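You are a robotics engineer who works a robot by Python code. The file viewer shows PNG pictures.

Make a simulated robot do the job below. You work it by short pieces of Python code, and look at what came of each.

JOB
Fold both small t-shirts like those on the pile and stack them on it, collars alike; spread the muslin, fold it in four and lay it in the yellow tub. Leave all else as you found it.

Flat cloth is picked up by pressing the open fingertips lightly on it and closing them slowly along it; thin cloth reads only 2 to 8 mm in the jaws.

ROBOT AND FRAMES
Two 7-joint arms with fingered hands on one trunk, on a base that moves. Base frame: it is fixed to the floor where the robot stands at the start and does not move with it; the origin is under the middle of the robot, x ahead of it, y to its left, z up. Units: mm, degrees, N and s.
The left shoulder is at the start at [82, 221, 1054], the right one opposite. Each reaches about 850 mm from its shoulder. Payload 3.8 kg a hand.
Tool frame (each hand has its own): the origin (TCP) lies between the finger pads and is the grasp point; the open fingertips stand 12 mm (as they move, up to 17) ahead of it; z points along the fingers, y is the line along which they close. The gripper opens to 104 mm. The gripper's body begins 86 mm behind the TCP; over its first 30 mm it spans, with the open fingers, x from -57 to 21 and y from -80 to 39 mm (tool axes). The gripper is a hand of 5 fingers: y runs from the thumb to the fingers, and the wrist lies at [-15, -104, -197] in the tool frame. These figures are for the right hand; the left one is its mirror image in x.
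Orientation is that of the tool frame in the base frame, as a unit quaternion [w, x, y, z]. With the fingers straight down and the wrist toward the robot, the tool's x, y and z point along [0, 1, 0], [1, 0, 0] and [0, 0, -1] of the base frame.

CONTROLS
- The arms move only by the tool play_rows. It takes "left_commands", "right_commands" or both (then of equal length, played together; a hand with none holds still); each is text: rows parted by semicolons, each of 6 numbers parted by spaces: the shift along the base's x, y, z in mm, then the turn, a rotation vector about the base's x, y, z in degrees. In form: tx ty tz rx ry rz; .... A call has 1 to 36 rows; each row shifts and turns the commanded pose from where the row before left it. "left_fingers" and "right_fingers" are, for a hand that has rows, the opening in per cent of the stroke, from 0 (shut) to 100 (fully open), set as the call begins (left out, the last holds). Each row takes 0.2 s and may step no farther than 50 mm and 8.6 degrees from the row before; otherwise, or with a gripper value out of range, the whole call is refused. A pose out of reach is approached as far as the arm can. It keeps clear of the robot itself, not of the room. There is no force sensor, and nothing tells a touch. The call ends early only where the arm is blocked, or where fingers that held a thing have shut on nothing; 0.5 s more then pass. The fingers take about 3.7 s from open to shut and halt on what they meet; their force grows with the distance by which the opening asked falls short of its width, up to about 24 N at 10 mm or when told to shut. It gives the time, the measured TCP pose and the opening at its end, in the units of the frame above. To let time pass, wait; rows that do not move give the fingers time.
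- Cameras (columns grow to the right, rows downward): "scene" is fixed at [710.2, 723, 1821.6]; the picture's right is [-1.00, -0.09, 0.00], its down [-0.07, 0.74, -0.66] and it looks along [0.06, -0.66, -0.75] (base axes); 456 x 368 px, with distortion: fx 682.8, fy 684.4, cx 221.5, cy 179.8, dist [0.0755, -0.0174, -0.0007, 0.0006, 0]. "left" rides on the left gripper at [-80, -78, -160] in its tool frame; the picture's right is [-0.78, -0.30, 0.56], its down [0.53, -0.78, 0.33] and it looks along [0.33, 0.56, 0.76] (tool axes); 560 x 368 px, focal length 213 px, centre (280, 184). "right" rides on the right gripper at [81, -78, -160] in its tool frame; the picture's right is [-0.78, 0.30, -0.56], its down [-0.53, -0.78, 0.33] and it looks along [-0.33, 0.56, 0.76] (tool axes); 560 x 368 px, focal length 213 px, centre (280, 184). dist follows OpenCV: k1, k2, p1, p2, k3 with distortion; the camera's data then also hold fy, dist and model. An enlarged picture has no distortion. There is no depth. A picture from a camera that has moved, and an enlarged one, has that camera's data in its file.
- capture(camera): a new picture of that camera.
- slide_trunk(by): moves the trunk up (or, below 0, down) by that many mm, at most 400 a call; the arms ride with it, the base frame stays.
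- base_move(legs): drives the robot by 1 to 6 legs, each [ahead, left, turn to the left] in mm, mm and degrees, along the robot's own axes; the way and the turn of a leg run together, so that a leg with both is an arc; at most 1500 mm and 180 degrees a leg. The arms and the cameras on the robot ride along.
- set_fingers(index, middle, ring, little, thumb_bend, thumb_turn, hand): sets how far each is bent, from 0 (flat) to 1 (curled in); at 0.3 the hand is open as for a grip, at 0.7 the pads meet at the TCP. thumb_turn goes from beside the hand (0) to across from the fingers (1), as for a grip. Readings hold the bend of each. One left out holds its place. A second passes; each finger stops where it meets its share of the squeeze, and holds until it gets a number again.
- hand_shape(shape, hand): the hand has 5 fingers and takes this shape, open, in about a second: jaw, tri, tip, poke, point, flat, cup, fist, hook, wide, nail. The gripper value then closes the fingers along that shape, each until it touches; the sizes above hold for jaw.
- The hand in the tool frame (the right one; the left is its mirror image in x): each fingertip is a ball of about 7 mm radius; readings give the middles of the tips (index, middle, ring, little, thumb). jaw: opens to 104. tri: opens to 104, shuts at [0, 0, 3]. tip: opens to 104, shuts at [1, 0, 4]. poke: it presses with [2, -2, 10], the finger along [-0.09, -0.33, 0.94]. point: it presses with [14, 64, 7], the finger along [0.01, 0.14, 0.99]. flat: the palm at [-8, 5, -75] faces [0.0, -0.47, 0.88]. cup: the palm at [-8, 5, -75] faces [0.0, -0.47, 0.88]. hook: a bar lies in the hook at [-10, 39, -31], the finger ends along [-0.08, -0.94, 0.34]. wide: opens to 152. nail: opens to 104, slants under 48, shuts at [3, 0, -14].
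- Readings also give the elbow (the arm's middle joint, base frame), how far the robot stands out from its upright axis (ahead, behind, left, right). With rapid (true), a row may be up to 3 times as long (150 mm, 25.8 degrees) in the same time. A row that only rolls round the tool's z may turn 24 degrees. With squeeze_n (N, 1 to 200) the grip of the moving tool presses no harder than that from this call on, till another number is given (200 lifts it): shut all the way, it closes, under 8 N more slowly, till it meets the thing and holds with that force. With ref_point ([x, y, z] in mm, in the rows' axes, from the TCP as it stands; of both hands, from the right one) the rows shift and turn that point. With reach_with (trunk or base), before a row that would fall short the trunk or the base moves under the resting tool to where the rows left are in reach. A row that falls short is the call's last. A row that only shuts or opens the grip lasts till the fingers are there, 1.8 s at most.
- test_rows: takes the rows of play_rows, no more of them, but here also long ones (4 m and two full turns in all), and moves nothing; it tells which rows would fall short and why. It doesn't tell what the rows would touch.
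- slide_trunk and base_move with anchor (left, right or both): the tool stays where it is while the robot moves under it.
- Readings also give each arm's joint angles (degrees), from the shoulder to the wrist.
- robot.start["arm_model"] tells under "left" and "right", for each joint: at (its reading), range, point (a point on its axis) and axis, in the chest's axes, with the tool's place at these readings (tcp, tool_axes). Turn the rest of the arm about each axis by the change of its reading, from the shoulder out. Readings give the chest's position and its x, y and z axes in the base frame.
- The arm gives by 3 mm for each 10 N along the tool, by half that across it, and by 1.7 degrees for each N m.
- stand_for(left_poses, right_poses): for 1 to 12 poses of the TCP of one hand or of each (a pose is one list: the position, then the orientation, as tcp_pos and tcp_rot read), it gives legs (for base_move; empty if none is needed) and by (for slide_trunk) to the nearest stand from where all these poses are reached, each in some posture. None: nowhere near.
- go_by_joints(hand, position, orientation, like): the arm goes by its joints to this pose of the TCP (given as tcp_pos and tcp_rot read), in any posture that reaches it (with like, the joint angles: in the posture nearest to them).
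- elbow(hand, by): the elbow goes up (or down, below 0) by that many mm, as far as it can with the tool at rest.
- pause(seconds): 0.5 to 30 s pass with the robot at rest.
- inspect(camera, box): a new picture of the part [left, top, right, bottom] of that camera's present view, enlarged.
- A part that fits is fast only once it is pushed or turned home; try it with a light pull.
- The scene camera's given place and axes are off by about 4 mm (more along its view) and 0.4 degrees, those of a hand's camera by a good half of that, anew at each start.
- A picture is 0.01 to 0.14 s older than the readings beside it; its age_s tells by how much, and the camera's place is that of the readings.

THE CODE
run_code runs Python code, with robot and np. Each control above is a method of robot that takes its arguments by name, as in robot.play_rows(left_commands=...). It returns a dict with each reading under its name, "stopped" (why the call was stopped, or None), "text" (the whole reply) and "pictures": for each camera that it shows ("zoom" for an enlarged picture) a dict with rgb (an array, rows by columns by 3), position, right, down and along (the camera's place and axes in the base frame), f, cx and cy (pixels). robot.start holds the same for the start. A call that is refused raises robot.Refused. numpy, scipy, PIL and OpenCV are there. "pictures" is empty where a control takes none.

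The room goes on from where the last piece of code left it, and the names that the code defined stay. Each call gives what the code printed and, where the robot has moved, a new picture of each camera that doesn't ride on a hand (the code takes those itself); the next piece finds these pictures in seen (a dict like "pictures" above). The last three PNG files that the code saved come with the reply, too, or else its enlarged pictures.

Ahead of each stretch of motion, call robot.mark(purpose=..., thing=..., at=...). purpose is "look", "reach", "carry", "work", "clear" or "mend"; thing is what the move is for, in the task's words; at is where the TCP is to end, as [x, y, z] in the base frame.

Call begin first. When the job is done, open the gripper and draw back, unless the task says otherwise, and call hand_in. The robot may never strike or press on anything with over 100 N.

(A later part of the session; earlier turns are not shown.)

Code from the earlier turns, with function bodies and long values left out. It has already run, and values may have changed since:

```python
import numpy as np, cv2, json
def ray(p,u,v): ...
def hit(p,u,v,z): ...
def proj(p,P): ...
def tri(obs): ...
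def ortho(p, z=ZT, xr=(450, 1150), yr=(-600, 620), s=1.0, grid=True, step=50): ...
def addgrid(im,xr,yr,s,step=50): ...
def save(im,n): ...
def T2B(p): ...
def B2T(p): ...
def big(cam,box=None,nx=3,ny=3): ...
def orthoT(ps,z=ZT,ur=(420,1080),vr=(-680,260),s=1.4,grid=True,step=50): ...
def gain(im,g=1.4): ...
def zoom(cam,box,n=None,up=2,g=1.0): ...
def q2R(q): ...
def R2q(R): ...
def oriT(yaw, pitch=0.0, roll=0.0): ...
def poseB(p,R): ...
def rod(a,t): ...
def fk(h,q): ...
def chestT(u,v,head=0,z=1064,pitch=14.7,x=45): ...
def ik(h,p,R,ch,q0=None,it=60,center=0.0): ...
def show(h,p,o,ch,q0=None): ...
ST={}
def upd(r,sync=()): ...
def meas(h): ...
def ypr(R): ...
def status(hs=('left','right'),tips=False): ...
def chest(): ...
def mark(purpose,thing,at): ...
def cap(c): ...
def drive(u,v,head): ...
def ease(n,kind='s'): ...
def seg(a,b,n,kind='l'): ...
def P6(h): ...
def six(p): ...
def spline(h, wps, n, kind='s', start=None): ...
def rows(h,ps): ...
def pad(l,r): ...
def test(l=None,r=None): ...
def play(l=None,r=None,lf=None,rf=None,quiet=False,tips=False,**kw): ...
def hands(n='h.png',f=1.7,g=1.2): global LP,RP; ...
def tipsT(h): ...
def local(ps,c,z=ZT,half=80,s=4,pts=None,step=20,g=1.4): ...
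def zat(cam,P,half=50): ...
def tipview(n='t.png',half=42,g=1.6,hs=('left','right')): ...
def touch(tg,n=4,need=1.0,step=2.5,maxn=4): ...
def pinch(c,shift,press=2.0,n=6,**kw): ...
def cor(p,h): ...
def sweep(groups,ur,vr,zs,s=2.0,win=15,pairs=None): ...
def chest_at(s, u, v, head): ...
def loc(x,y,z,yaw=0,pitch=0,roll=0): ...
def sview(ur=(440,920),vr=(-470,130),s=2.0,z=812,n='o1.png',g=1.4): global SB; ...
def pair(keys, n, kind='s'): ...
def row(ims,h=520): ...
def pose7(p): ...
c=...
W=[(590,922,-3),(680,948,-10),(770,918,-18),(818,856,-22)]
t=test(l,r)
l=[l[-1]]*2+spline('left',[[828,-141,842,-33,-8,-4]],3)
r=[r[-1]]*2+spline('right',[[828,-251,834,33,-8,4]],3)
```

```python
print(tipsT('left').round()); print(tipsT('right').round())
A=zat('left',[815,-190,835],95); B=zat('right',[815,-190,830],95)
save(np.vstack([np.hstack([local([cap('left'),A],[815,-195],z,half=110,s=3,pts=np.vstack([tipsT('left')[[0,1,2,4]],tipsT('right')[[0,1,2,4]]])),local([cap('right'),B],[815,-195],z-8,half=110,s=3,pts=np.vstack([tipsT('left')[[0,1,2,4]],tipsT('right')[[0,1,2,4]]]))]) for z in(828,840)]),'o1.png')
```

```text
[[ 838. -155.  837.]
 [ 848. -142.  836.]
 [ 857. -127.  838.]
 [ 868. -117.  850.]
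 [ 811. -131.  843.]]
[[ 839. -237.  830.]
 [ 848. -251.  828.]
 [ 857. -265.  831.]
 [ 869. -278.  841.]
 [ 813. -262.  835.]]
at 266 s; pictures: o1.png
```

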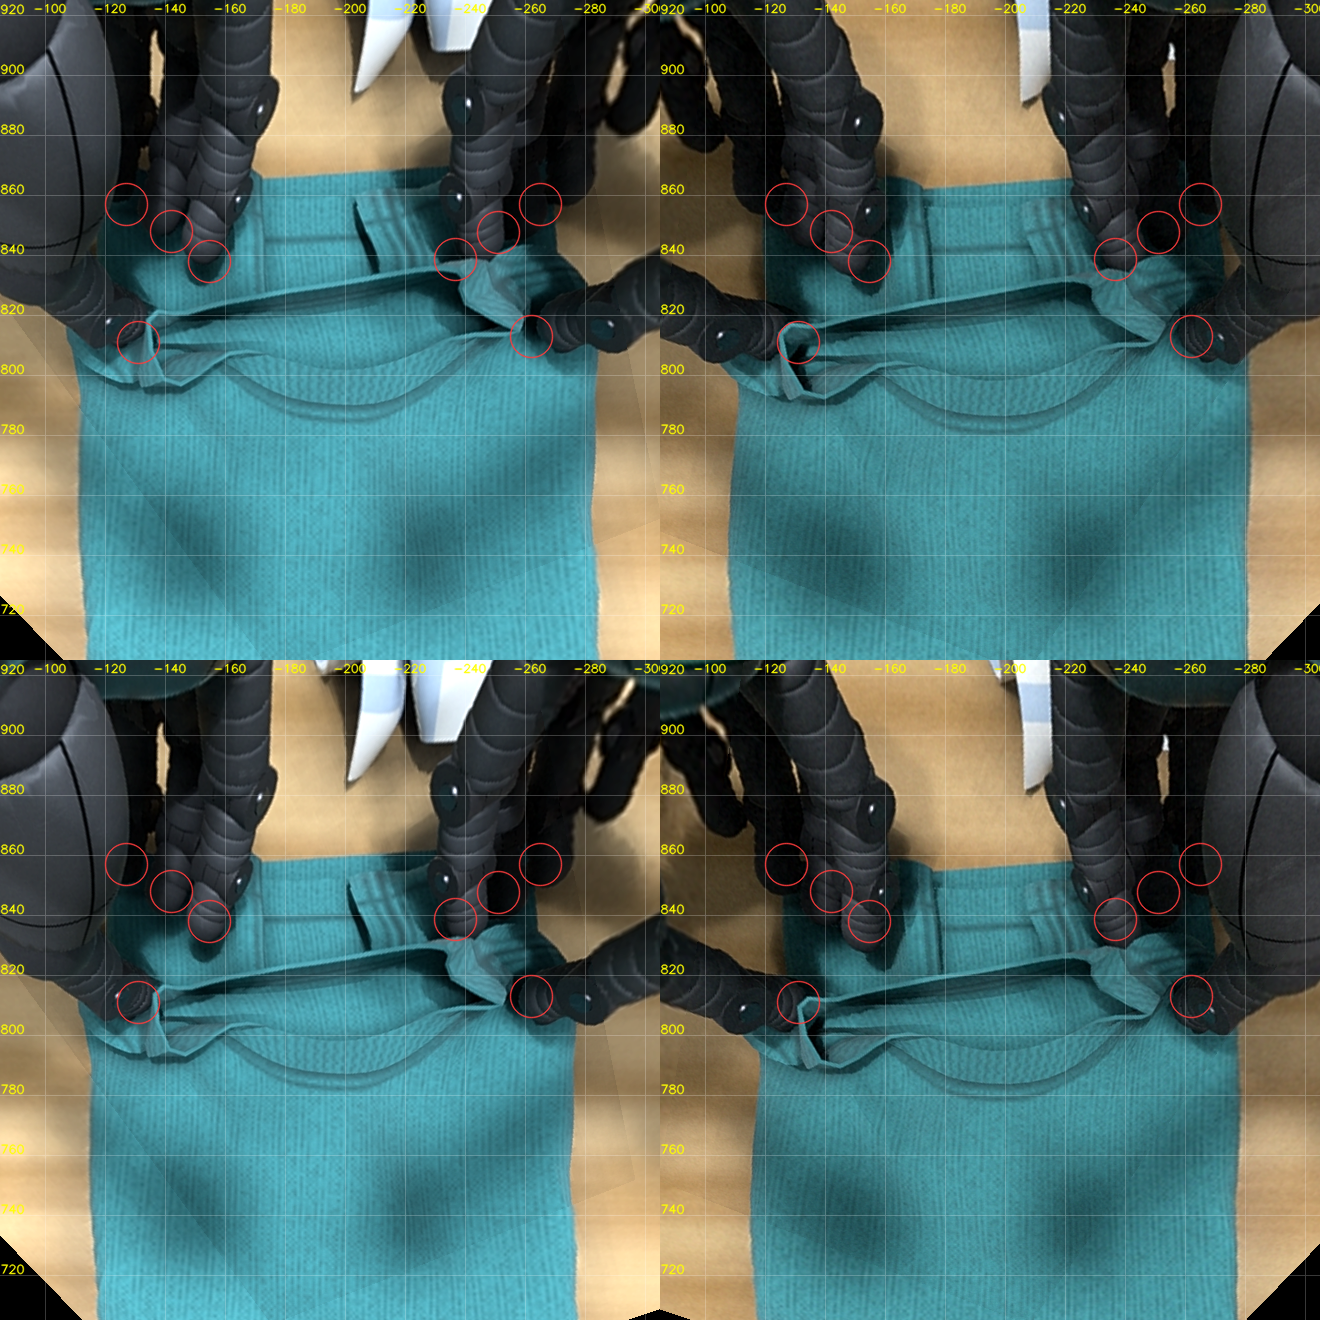

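```python
mark('work','teal t-shirt: smooth the collar end flat',[850,-139,836])
l=spline('left',[[822,-139,862,-33,-10,-4],[775,-138,862,-33,-12,-4],[764,-138,840,-33,-12,-4]],7)
r=spline('right',[[822,-254,855,33,-10,4],[790,-255,853,33,-12,4],[780,-255,832,33,-12,4]],7)
l+=spline('left',[[800,-138,838,-33,-12,-4],[845,-139,835,-33,-12,-4],[850,-139,842,-33,-12,-4]],9,start=l[-1])
r+=spline('right',[[810,-255,830,33,-12,4],[847,-255,827,33,-12,4],[852,-255,834,33,-12,4]],9,start=r[-1])
l+=spline('left',[[845,-135,872,-33,-8,-4],[800,-128,895,-33,-4,-4]],4,start=l[-1])
r+=spline('right',[[847,-258,865,33,-8,4],[800,-265,888,33,-4,4]],4,start=r[-1])
t=test(l,r)
if t['text'].startswith('every'):
    play(l,r); hands()
    A=zat('left',[815,-190,830],95); B=zat('right',[815,-190,830],95)
    save(np.hstack([local([LP,A],[780,-195],828,half=130,s=2.6),local([RP,B],[780,-195],820,half=130,s=2.6)]),'o1.png')
```

```text
left 20 max step 24.2 mm 2.6 deg
right 20 max step 25.0 mm 2.6 deg
every row is in reach
left fingertips at the last pose, as now bent (base frame): [[818.0, 83.0, 891.0], [824.0, 99.0, 890.0], [829.0, 116.0, 893.0], [836.0, 129.0, 904.0], [785.0, 100.0, 895.0]]
right fingertips at the last pose, as now bent (base frame): [[849.0, -21.0, 884.0], [862.0, -32.0, 883.0], [874.0, -42.0, 885.0], [888.0, -51.0, 897.0], [830.0, -52.0, 888.0]]
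t 270.7 stopped None base [ 199. -191.] 0.1 chest [ 197. -189. 1204.] [-275.0, 181.0]
  left [ 798.7 -128.1  896.7] [-32.7  -4.2  -3.9] dev [-1.3 -0.1  1.7] w 21.0 q [ 74.  30. -76.  78.  68. -56.  15.] elb [ 487.  156. 1113.]
  right [ 798.7 -266.   889.2] [33.1 -4.4  4.1] dev [-1.3 -1.   1.2] w 21.8 q [ 66.  31. -64.  78.  62. -61.  10.] elb [ 475. -536. 1083.]
at 271 s; pictures: scene, h.png, o1.png
```

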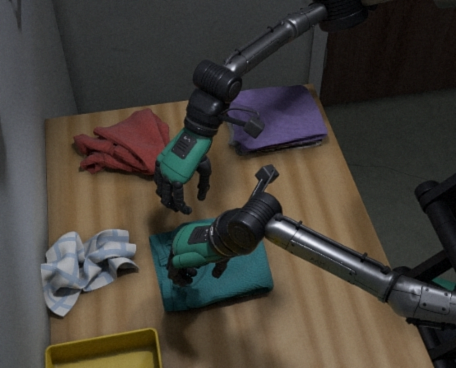

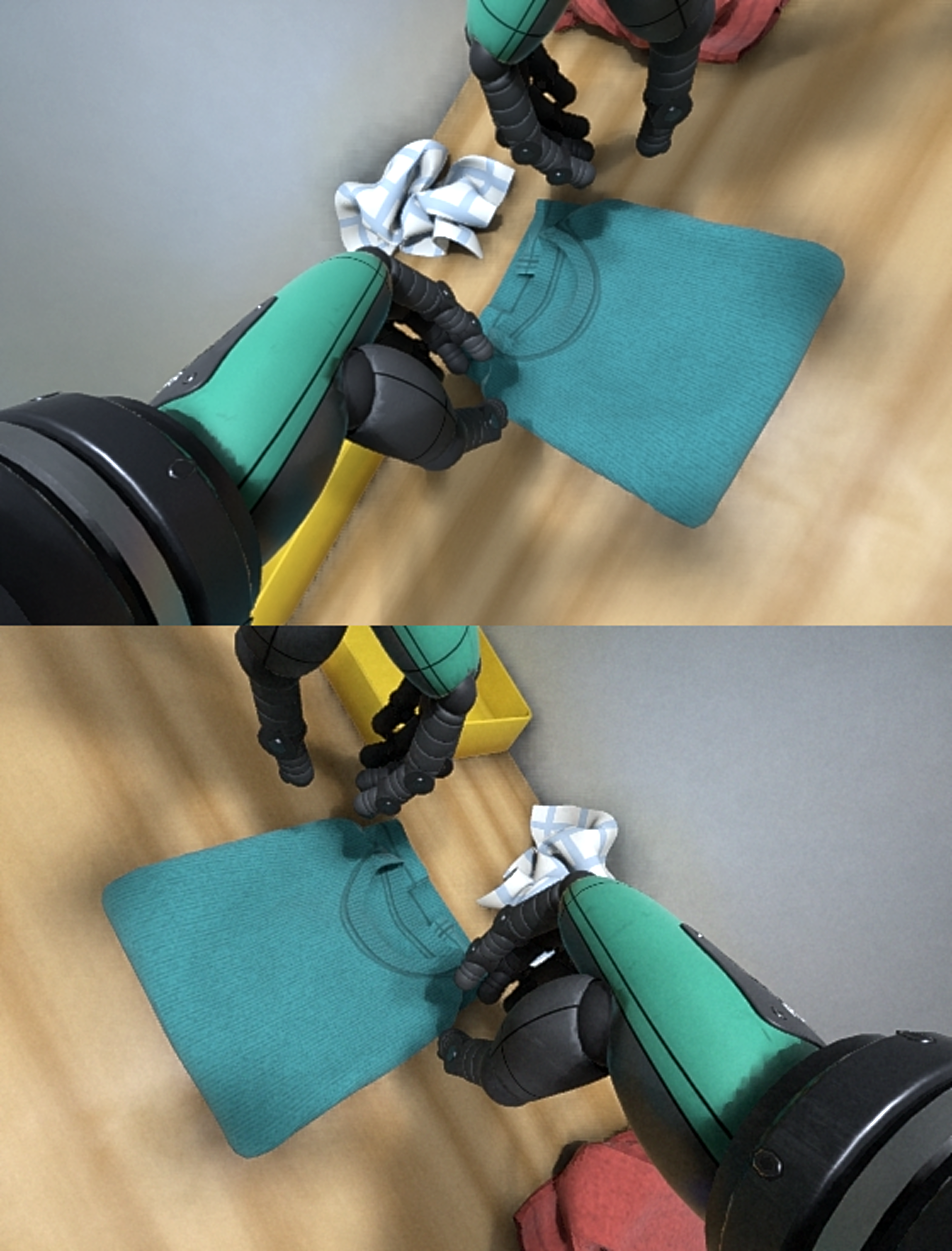

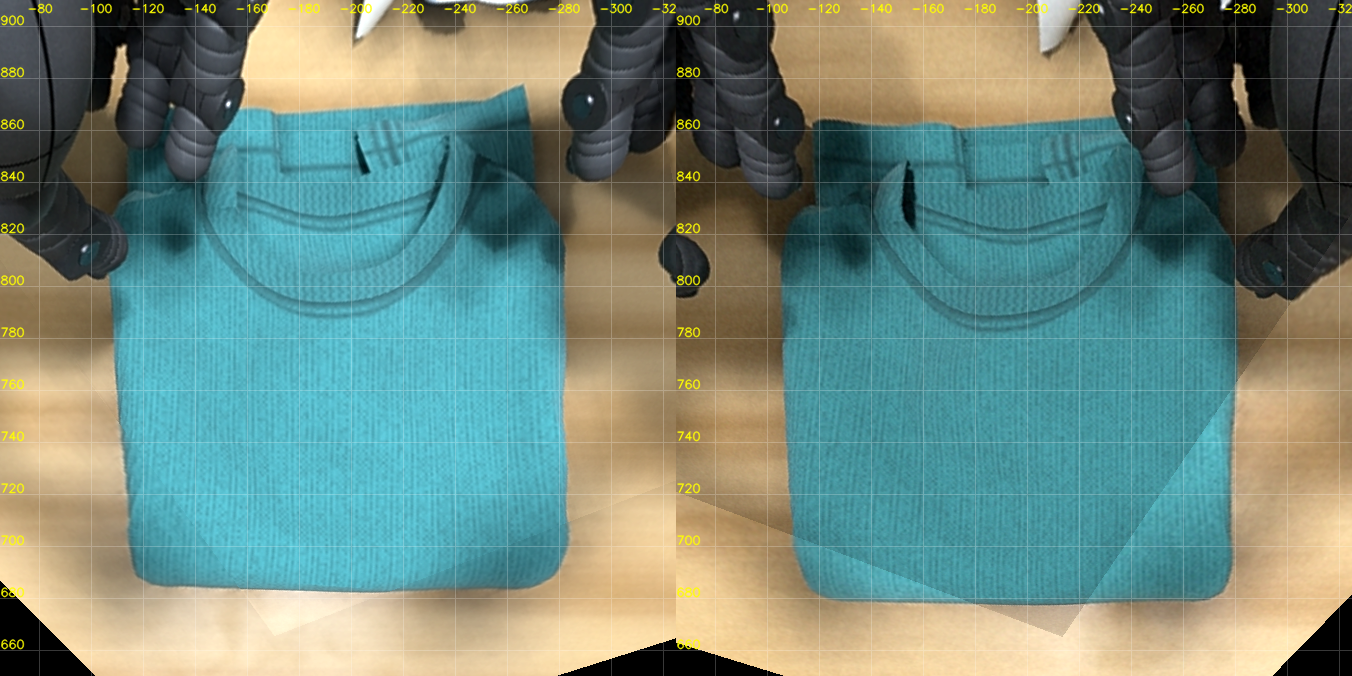

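```python
Zp=zat('scene',[590,-527,840],50)
save(gain(cv2.resize(Zp['rgb'],None,fx=2,fy=2,interpolation=cv2.INTER_CUBIC),1.7),'t.png')
save(local([cap('scene'),Zp],[590,-527],840,half=140,s=3.2,g=1.7),'o1.png')
print(Zp['rgb'].shape, [k for k in ST]); print(ST.get('robot stands out (ahead, behind, left, right)'))
```

```text
(373, 456, 3) ['stopped', 'text', 'clock', 'left_tcp_pos', 'left_tcp_rot', 'left_grip_width', 'left_shape', 'left_bend', 'left_fingertips', 'left_joint angles', 'left_elbow', 'right_tcp_pos', 'right_tcp_rot', 'right_grip_width', 'right_shape', 'right_bend', 'right_fingertips', 'right_joint angles', 'right_elbow', 'trunk travel left (down, up)', 'robot x, y, heading', 'stands out', 'chest position', 'chest axes', 'arm_model', "left joints allow a turn about the tool's z of", "right joints allow a turn about the tool's z of", 'stopped in row 14 (left hand)', 'right hand out of reach, approached as far as the arm can', 'the left hand was carried 22.0 mm aside', 'left hand out of reach, approached as far as the arm can']
None
at 271 s; pictures: t.png, o1.png
```

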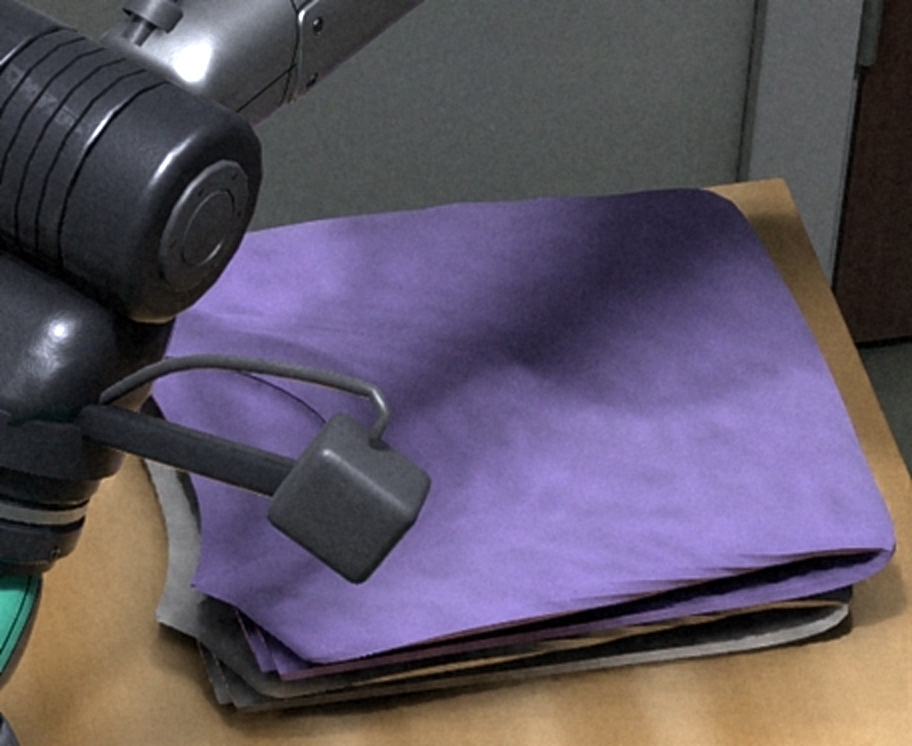

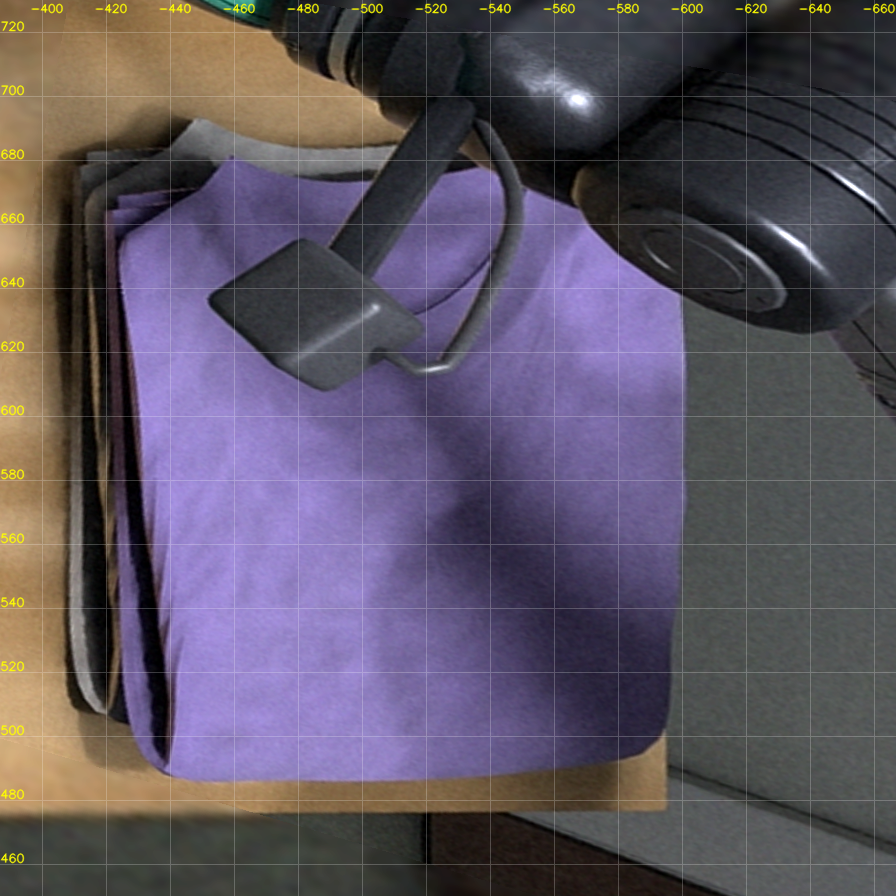

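```python
S=cap('scene'); print('door foot',hit(S,345,82,0).round(),hit(S,440,74,0).round(), ST['stands out'])
mark('reach','folded teal t-shirt: its fold end',[692,-137,820])
l=spline('left',[[725,-134,880,-26,6,-6],[692,-137,848,-22,12,-6],[692,-137,830,-22,12,-6]],9)
r=spline('right',[[722,-258,872,26,6,6],[688,-255,840,22,12,6],[688,-255,822,22,12,6]],9)
t=test(l,r)
if t['text'].startswith('every'):
    play(l,r,lf=30,rf=30,quiet=True)
    c=touch(dict(left=[692,-137,820,-22,12,-6],right=[688,-255,811.5,22,12,6]),n=3,need=2.2,step=2.5,maxn=2); status(tips=True)
    tipview('t.png',60)
```

```text
door foot [  414. -1461.     0.] [   29. -1544.     0.] [670.0, 360.0, 420.0, 420.0]
left 9 max step 21.0 mm 3.8 deg
right 9 max step 21.5 mm 3.8 deg
every row is in reach
left fingertips at the last pose, as now bent (base frame): [[719.0, 48.0, 831.0], [722.0, 65.0, 830.0], [723.0, 82.0, 832.0], [724.0, 97.0, 843.0], [684.0, 58.0, 824.0]]
right fingertips at the last pose, as now bent (base frame): [[742.0, -43.0, 824.0], [753.0, -56.0, 822.0], [762.0, -69.0, 823.0], [773.0, -83.0, 835.0], [718.0, -69.0, 817.0]]
touch {'left': (np.float64(820.0), np.float64(2.6)), 'right': (np.float64(811.5), np.float64(1.9))} None
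touch {'left': (np.float64(820.0), np.float64(2.7)), 'right': (np.float64(809.0), np.float64(2.7))} None
t 274.7 stopped None base [ 199. -191.] 0.1 chest [ 196. -189. 1203.] [-275.0, 181.0]
  left [ 690.1 -136.7  822.7] [-21.7  12.1  -5.7] dev [-1.9  0.3  2.7] w 31.9 q [ 51.  46. -76. 110.  18. -45.  60.] elb [ 400.  223. 1051.]
    tips [[-5.3, 22.7, 2.9], [11.1, 23.4, 3.7], [27.3, 22.9, 0.5], [42.2, 25.4, -12.0], [-0.3, -24.2, 3.4]] [0.59, 0.58, 0.58, 0.58, 0.58, 1.0]
  right [ 687.5 -256.2  811.7] [22.2 12.   6. ] dev [-0.5 -1.2  2.7] w 31.4 q [ 39.  46. -64. 110.  19. -44.  50.] elb [ 373. -603. 1025.]
    tips [[6.0, 22.6, 3.5], [-10.6, 23.7, 4.3], [-27.1, 23.3, 1.1], [-42.5, 25.3, -12.2], [0.5, -22.9, 3.3]] [0.58, 0.58, 0.58, 0.58, 0.58, 1.0]
at 275 s; pictures: scene, t.png
```

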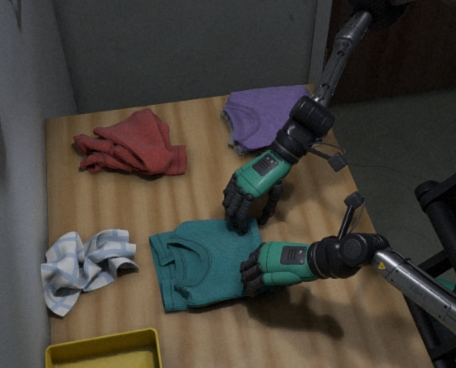

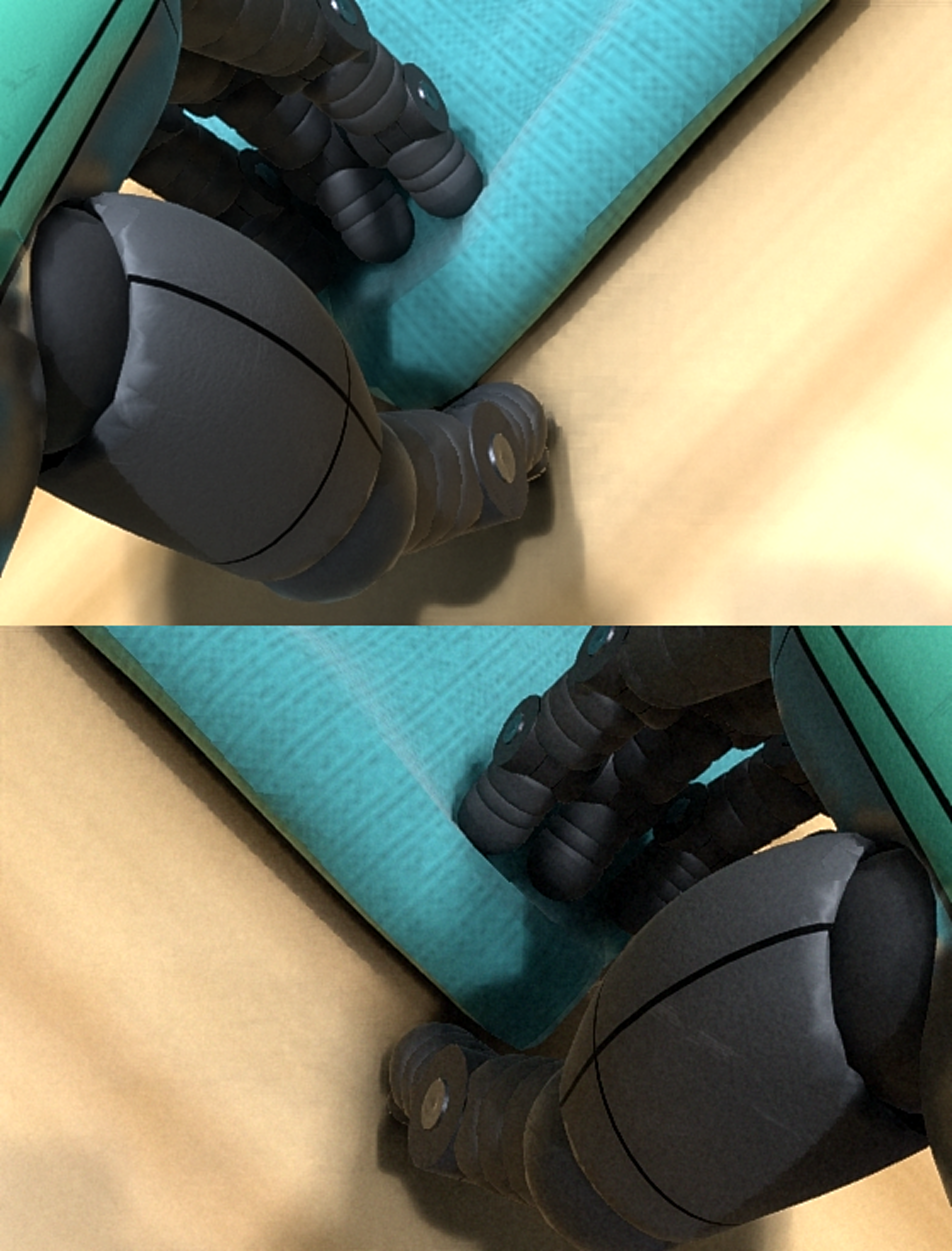

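```python
mark('carry','folded teal t-shirt onto the pile',[502,-470,860])
pinch(c,dict(left=[12,-3],right=[12,3]),press=1.0,squeeze_n=18)
l=spline('left',[[706,-139,845,-22,12,-6],[716,-139,885,-22,12,-6]],6); r=spline('right',[[703,-253,836,22,12,6],[713,-253,877,22,12,6]],6)
play(l,r,tips=True); tipview('t.png',80)
save(gain(zat('scene',[760,-195,840],80)['rgb'],1.7),'o1.png')
```

```text
t 276.8 stopped None base [ 200. -191.] 0.1 chest [ 196. -189. 1204.] [-275.0, 181.0]
  left [ 702.4 -140.8  825.4] [-21.7  12.1  -5.8] dev [-1.6 -0.8  3.7] w 0.0 q [ 54.  45. -78. 108.  20. -45.  60.] elb [ 410.  218. 1054.]
    tips [[-5.9, 3.9, 4.1], [10.1, 6.5, 4.7], [28.8, 0.3, -0.1], [43.6, 2.4, -11.3], [-0.2, -11.7, 4.1]] [0.68, 0.7, 0.72, 0.72, 0.7, 1.0]
  right [ 698.9 -252.7  813.8] [22.2 12.   6. ] dev [-1.1 -0.7  3.1] w 0.0 q [ 41.  45. -64. 108.  21. -44.  49.] elb [ 380. -597. 1025.]
    tips [[5.8, 7.3, 5.1], [-12.5, 7.5, 2.8], [-27.7, 0.7, 1.1], [-43.7, 2.1, -11.5], [0.6, -9.0, 4.2]] [0.66, 0.69, 0.71, 0.72, 0.7, 1.0]
t 279.4 stopped None base [ 199. -191.] 0.1 chest [ 197. -189. 1204.] [-275.0, 181.0]
  left [ 715.  -139.2  885.4] [-21.9  11.9  -5.7] dev [-1.  -0.2  0.4] w 0.0 q [ 59.  46. -75. 112.  29. -50.  55.] elb [ 421.  224. 1077.]
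    tips [[-5.2, 4.2, 4.5], [10.1, 6.5, 4.7], [28.8, 0.3, -0.1], [43.6, 2.4, -11.3], [-0.2, -11.7, 4.1]] [0.67, 0.7, 0.72, 0.72, 0.7, 1.0]
  right [ 712.2 -254.2  877.8] [22.1 11.9  6. ] dev [-0.8 -1.2  0.8] w 0.0 q [ 47.  46. -61. 113.  30. -51.  46.] elb [ 395. -603. 1045.]
    tips [[5.9, 7.2, 4.8], [-10.2, 8.5, 4.1], [-27.7, 0.7, 1.1], [-43.7, 2.1, -11.5], [0.7, -10.2, 3.7]] [0.67, 0.69, 0.71, 0.72, 0.7, 1.0]
at 281 s; pictures: scene, t.png, o1.png
```

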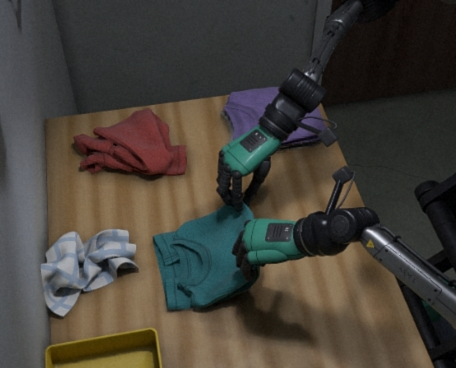

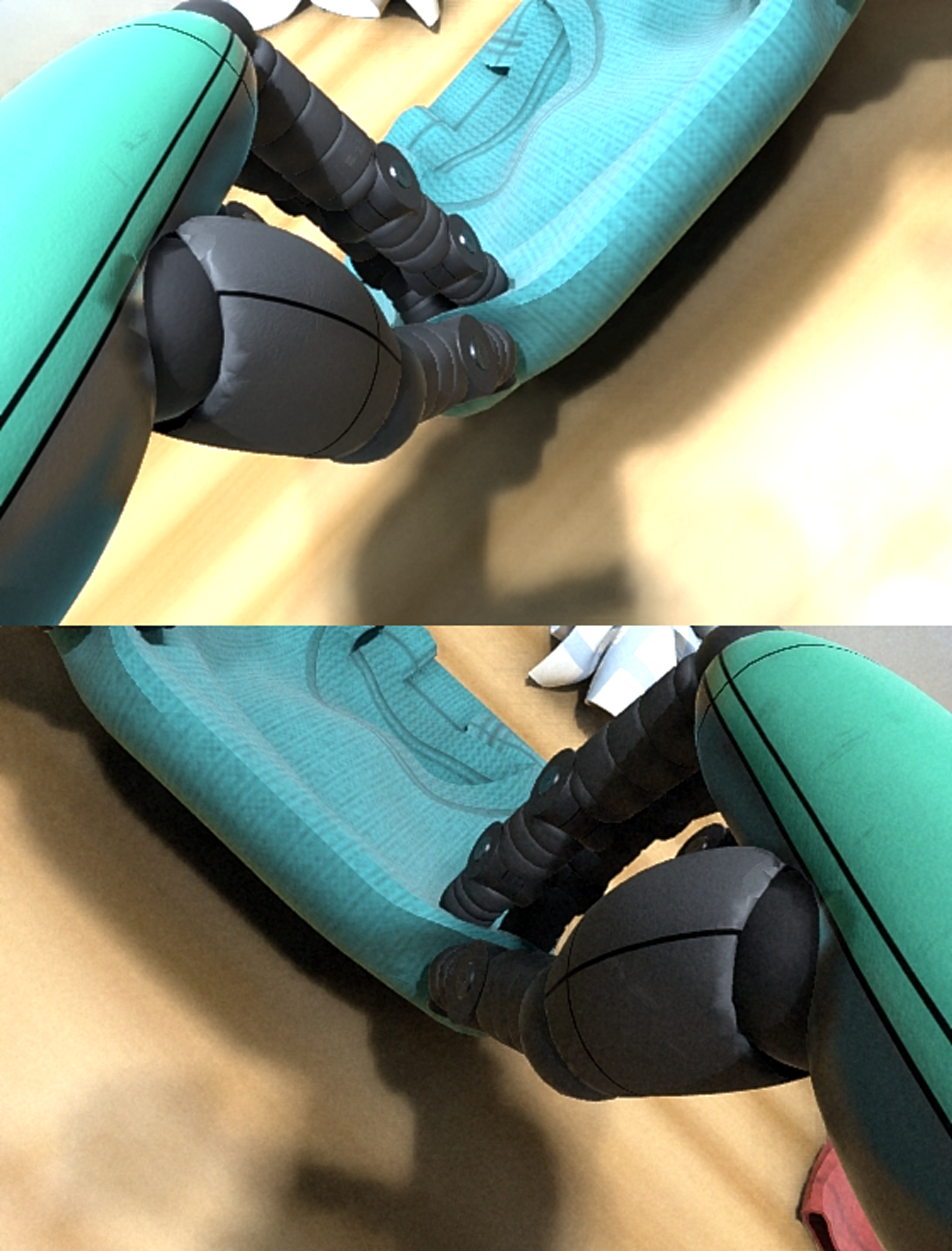

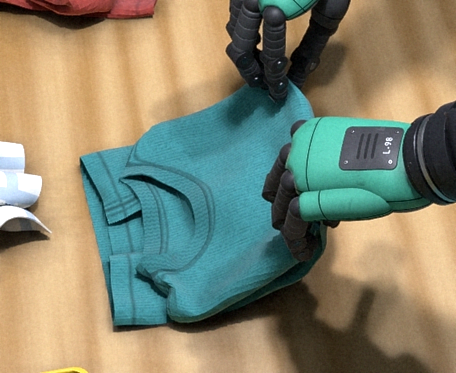

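```python
l=spline('left',[[735,-137,960,-22,14,-6],[750,-136,1030,-22,18,-6],[752,-136,1078,-22,20,-6]],11); r=spline('right',[[732,-255,952,22,14,6],[747,-256,1022,22,18,6],[749,-256,1070,22,20,6]],11)
t=test(l,r)
if t['text'].startswith('every'):
    play(l,r)
    save(gain(zat('scene',[750,-195,960],80)['rgb'],1.7),'t.png'); hands()
```

```text
left 11 max step 22.5 mm 1.4 deg
right 11 max step 22.5 mm 1.4 deg
every row is in reach
left fingertips at the last pose, as now bent (base frame): [[764.0, 68.0, 1077.0], [768.0, 82.0, 1075.0], [764.0, 101.0, 1076.0], [764.0, 118.0, 1087.0], [750.0, 74.0, 1071.0]]
right fingertips at the last pose, as now bent (base frame): [[793.0, -34.0, 1069.0], [804.0, -46.0, 1069.0], [809.0, -64.0, 1068.0], [817.0, -79.0, 1079.0], [784.0, -48.0, 1064.0]]
t 283.5 stopped None base [ 199. -191.] 0.1 chest [ 197. -189. 1203.] [-275.0, 181.0]
  left [ 751.  -135.5 1078.6] [-22.   20.2  -5.6] dev [-1.   0.5  0.6] w 0.0 q [ 77.  48. -65. 115.  48. -59.  49.] elb [ 445.  231. 1144.]
  right [ 748.7 -257.  1070.7] [22.2 19.7  6. ] dev [-0.3 -1.   0.7] w 0.0 q [ 65.  47. -53. 116.  47. -63.  42.] elb [ 434. -606. 1107.]
at 286 s; pictures: scene, t.png, h.png
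```

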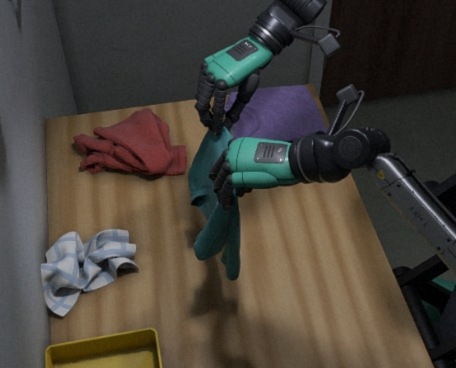

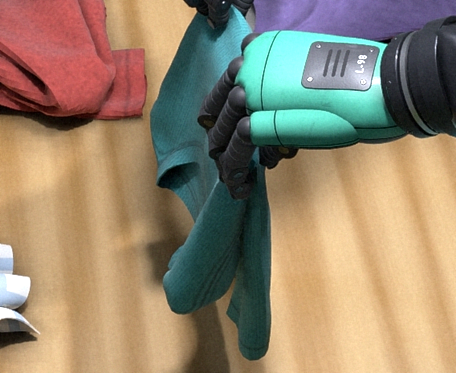

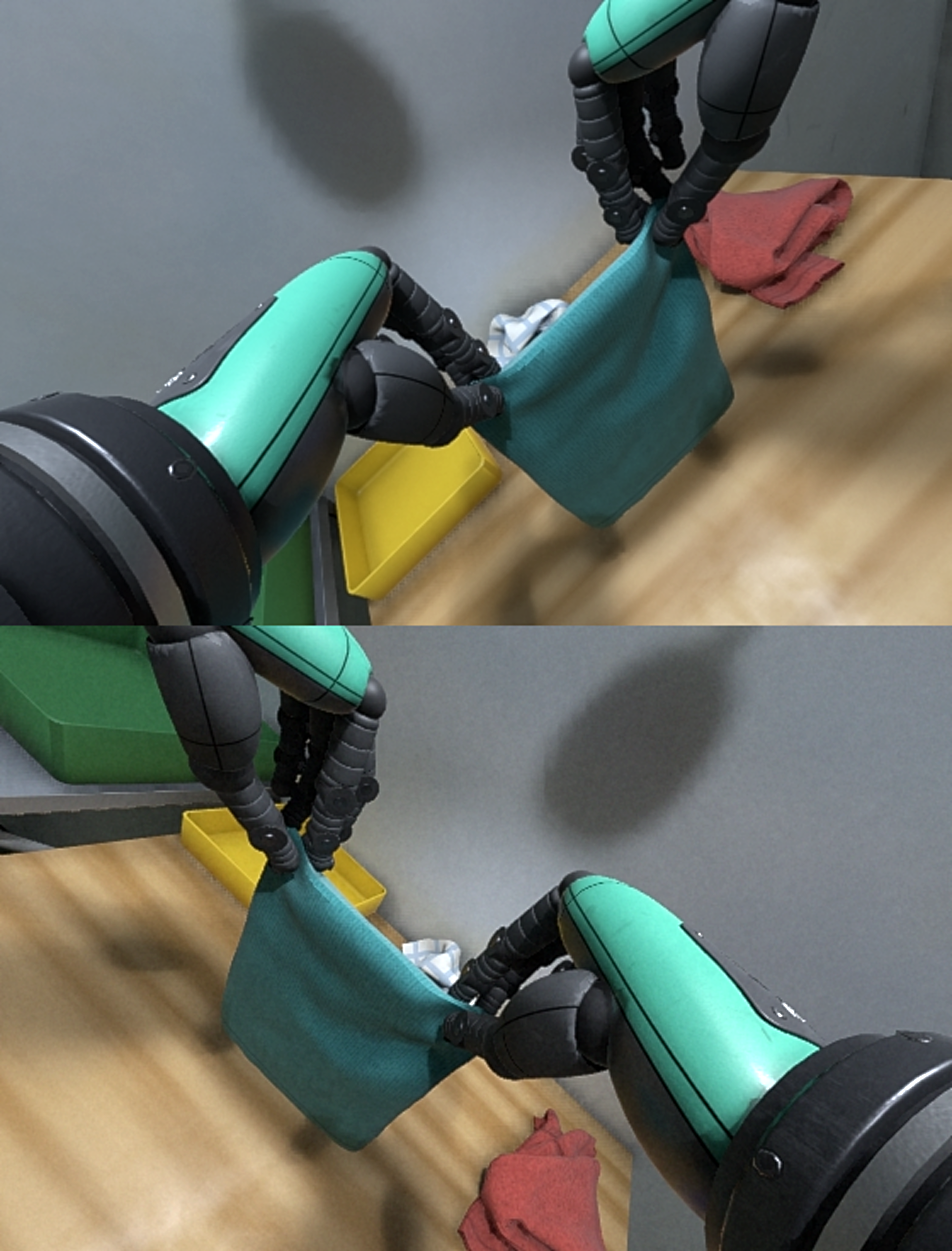

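```python
leg=drive(135,-520,0); print(leg)
upd(robot.base_move(legs=[leg]),('left','right')); status()
hands(); Z1=zat('scene',[640,-527,920],70); save(gain(cv2.resize(Z1['rgb'],None,fx=2,fy=2,interpolation=cv2.INTER_CUBIC),1.7),'t.png')
A=zat('left',[580,-527,835],100); B=zat('right',[580,-527,835],100)
save(np.hstack([local([LP,A],[590,-527],838,half=130,s=2.6),local([RP,B],[590,-527],830,half=130,s=2.6)]),'o1.png')
```

```text
[-64.7663766158763, -329.1197089646234, -0.09999999999999964]
t 288.3 stopped None base [ 138. -513.] 0.5 chest [ 134. -511. 1203.] [-275.0, 182.0]
  left [ 688.  -456.7 1078.4] [-21.7  20.2  -5.7] dev [0. 0. 0.] w 0.0 q [ 77.  48. -65. 115.  48. -59.  49.] elb [ 380.  -92. 1144.]
  right [ 685.5 -577.  1070.7] [22.4 19.6  6. ] dev [0. 0. 0.] w 0.0 q [ 65.  47. -53. 117.  47. -63.  42.] elb [ 372. -929. 1107.]
at 290 s; pictures: scene, h.png, t.png, o1.png
```

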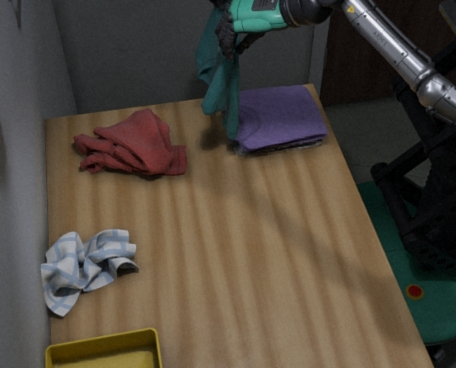

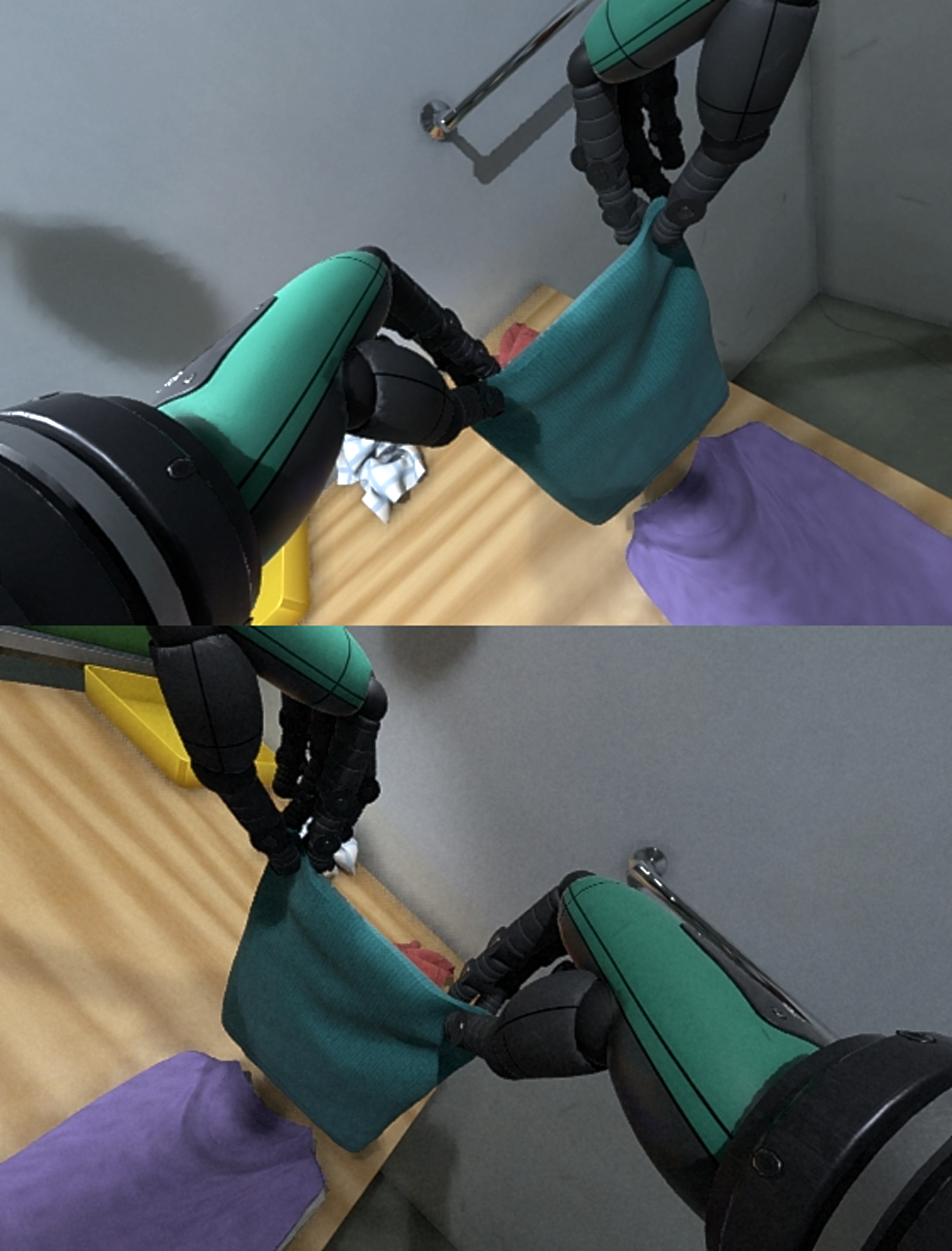

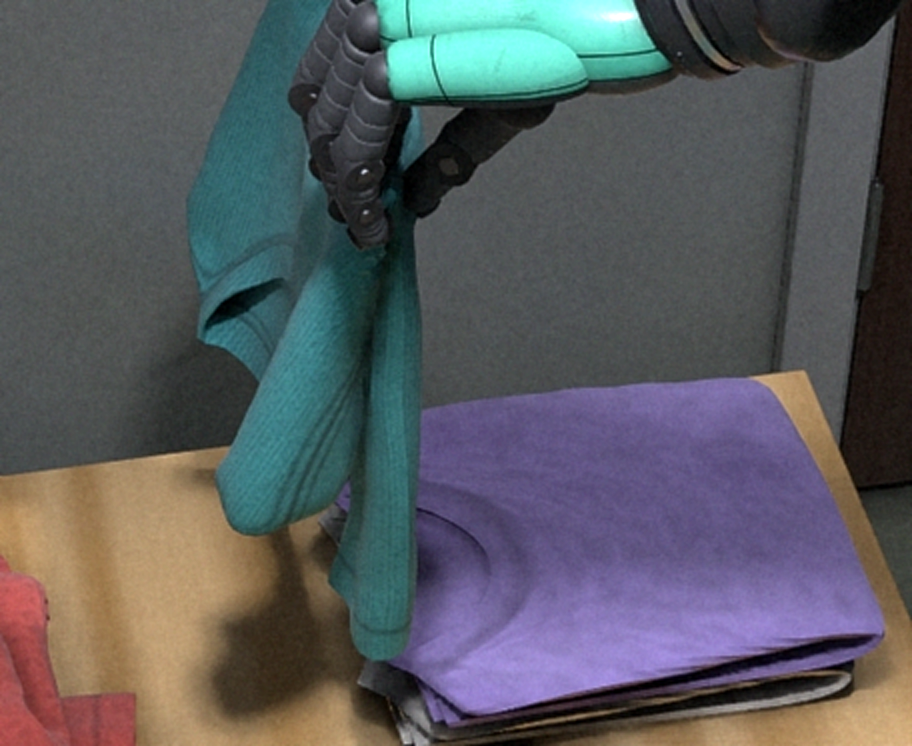

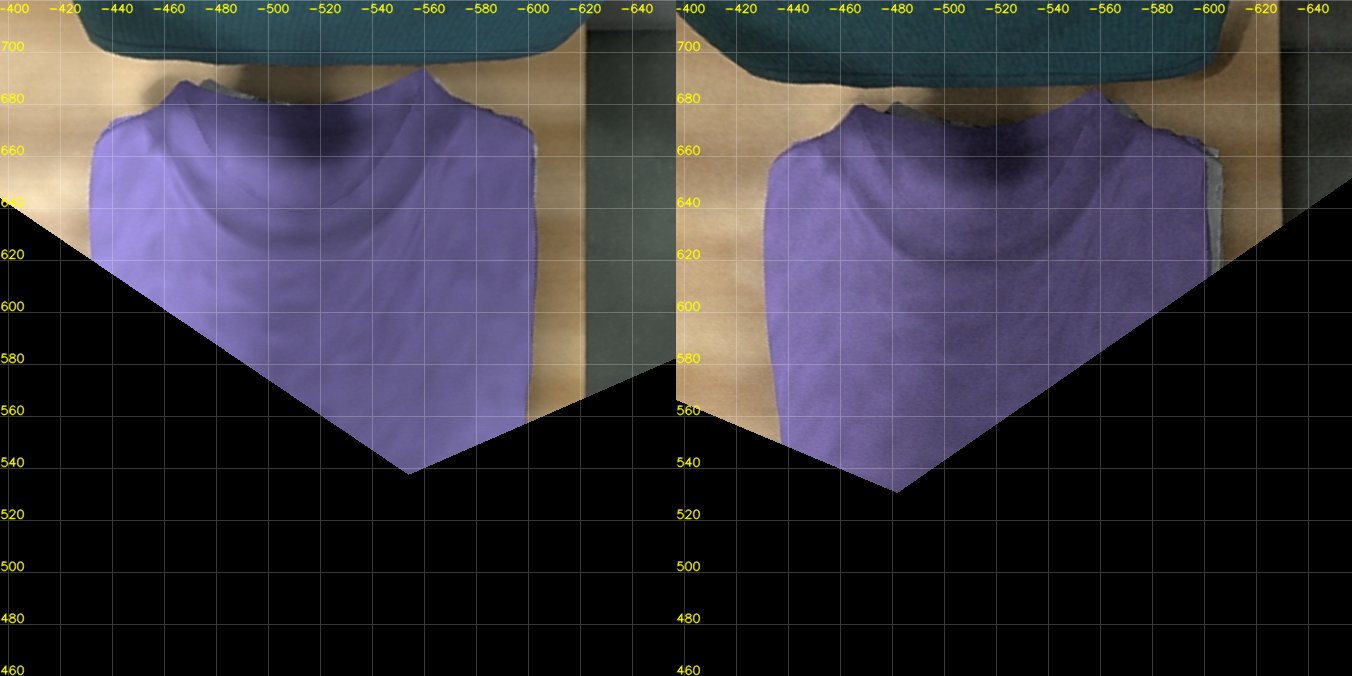

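```python
print(tri([(LP,598/1.7,526/1.7),(Z1,390/2,661/2)]))
print(tri([(RP,355/1.7,(1151-626)/1.7),(LP,728/1.7,405/1.7)]))
print(tri([(RP,222/1.7,(1027-626)/1.7),(LP,598/1.7,526/1.7),(Z1,390/2,661/2)]))
# purple collar tips, shoulder
print(tri([(LP,700/1.7,438/1.7),(RP,313/1.7,(1128-626)/1.7)]))
print(tri([(LP,636/1.7,512/1.7),(RP,240/1.7,(1060-626)/1.7),(Z1,388/2,664/2)]))
```

```text
(array([ 779.65988068, -232.12114456,  865.61763155]), [3.6, 3.6])
(array([ 832.80387729, -388.48324914,  837.40497366]), [0.4, 0.4])
(array([ 778.14948794, -235.85359823,  860.04470231]), [6.7, 7.8, 1.5])
(array([ 813.77796232, -350.17856014,  839.25521383]), [4.6, 4.6])
(array([ 784.25855116, -263.69915767,  833.09669221]), [7.0, 2.2, 5.4])
at 290 s; pictures: none, as the robot has not moved
```

```python
W=[(686,1045,20),(671,1023,20),(640,1001,19),(600,963,18),(562,920,16)]
l=spline('left',[[u,-458.5,z,-22,p,-6] for u,z,p in W],12); r=spline('right',[[u-4,-579,z-8,22,p,6] for u,z,p in W],12)
l2=spline('left',[[532,-458.5,878,-22,14,-6],[519,-458.5,856,-22,13,-6]],5,start=l[-1]); r2=spline('right',[[528,-579,870,22,14,6],[515,-579,848,22,13,6]],5,start=r[-1])
t=test(l+l2,r+r2)
if t['text'].startswith('every'):
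    play(l,r)
    hands(); Z1=zat('scene',[610,-527,860],55); save(gain(cv2.resize(Z1['rgb'],None,fx=2,fy=2,interpolation=cv2.INTER_CUBIC),1.7),'t.png')
```

```text
left 17 max step 21.9 mm 0.7 deg
right 17 max step 22.0 mm 0.7 deg
every row is in reach
left fingertips at the last pose, as now bent (base frame): [[629.0, -307.0, 854.0], [632.0, -293.0, 852.0], [627.0, -274.0, 854.0], [629.0, -258.0, 864.0], [614.0, -301.0, 850.0]]
right fingertips at the last pose, as now bent (base frame): [[656.0, -408.0, 846.0], [667.0, -422.0, 845.0], [671.0, -439.0, 845.0], [680.0, -453.0, 856.0], [646.0, -423.0, 842.0]]
t 292.6 stopped None base [ 138. -513.] 0.5 chest [ 133. -512. 1203.] [-275.0, 182.0]
  left [ 560.8 -459.4  920.5] [-21.9  16.1  -5.9] dev [-1.2 -0.9  0.5] w 0.0 q [ 54.  57. -74. 134.  18. -57.  66.] elb [ 314.  -61. 1086.]
  right [ 556.9 -580.1  912.4] [21.8 16.5  6.1] dev [-1.1 -1.1  0.4] w 0.0 q [ 38.  59. -60. 136.  16. -55.  60.] elb [ 284. -968. 1062.]
at 293 s; pictures: scene, h.png, t.png
```

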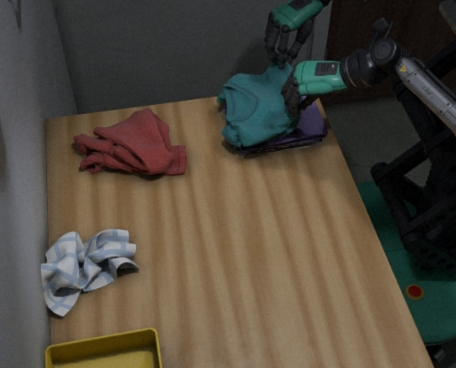

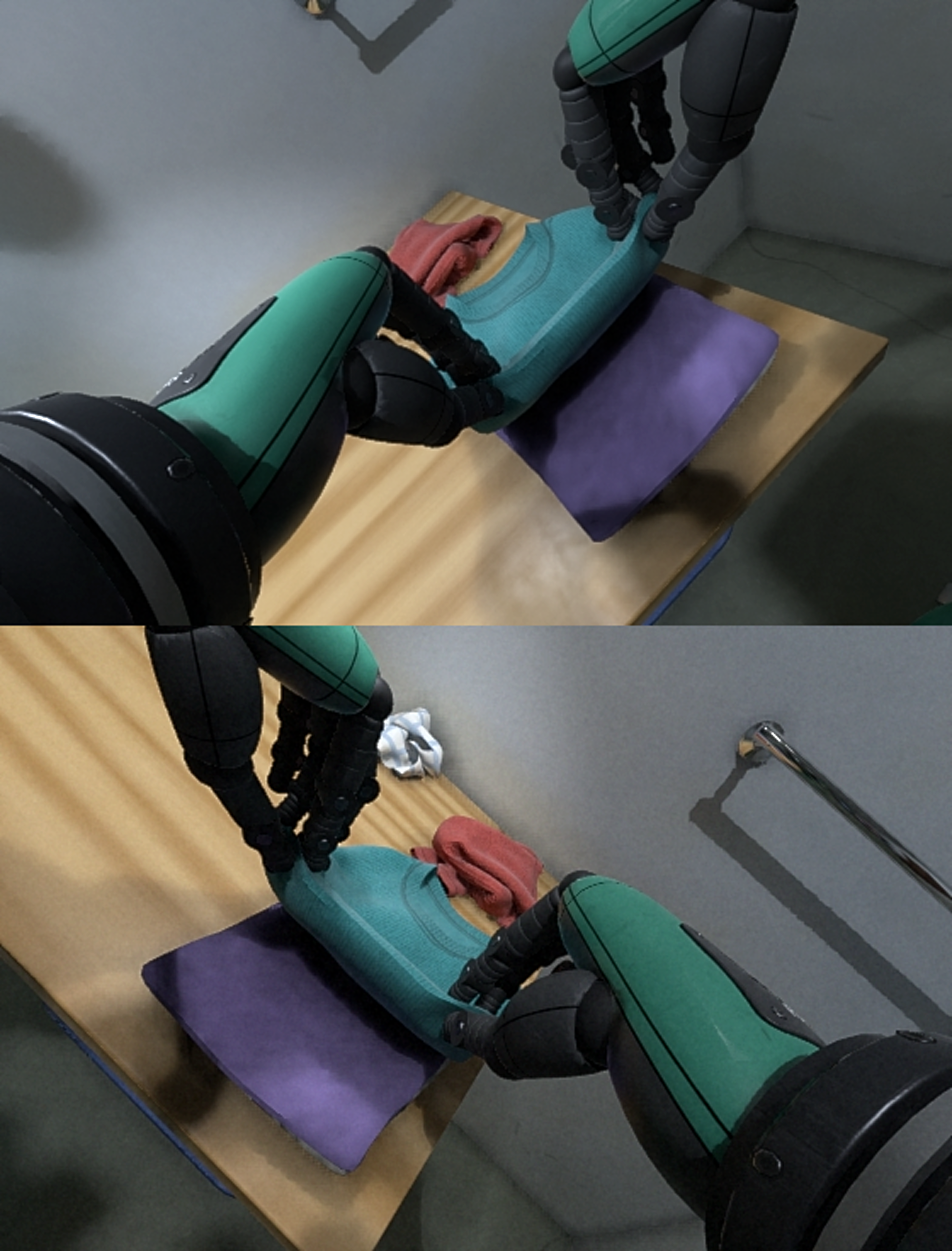

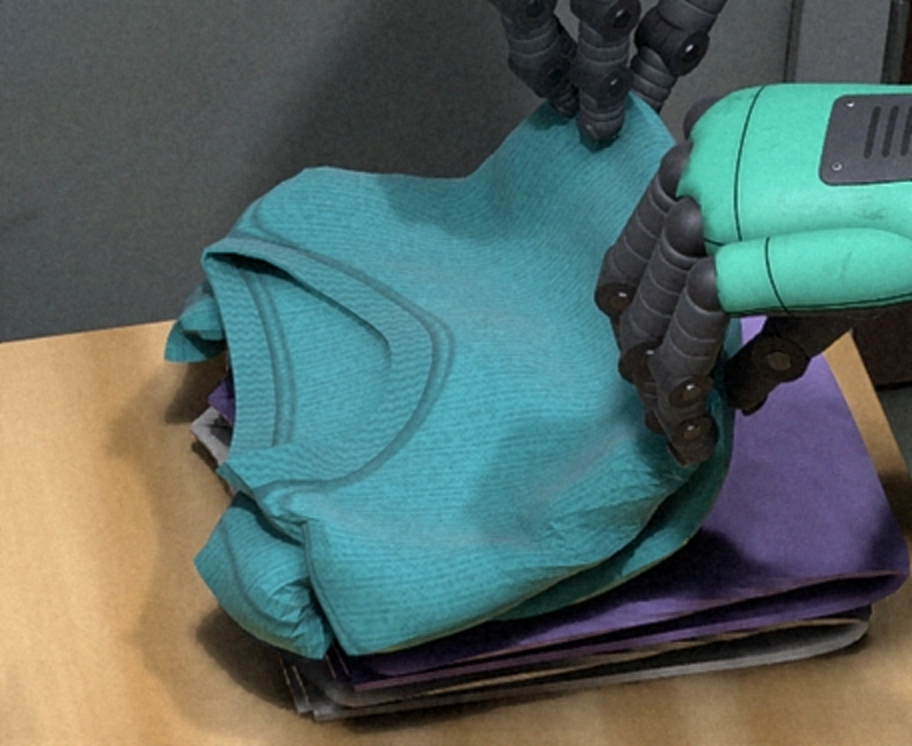

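```python
Z2=zat('scene',[665,-500,845],30); save(gain(cv2.resize(Z2['rgb'],None,fx=2.2,fy=2.2,interpolation=cv2.INTER_CUBIC),1.9),'t.png')
A=zat('left',[640,-527,850],70); B=zat('right',[640,-527,850],70)
save(np.vstack([gain(cv2.resize(x['rgb'],None,fx=1.7,fy=1.7,interpolation=cv2.INTER_CUBIC),1.5) for x in(A,B)]),'o1.png')
```

```text
at 293 s; pictures: t.png, o1.png
```

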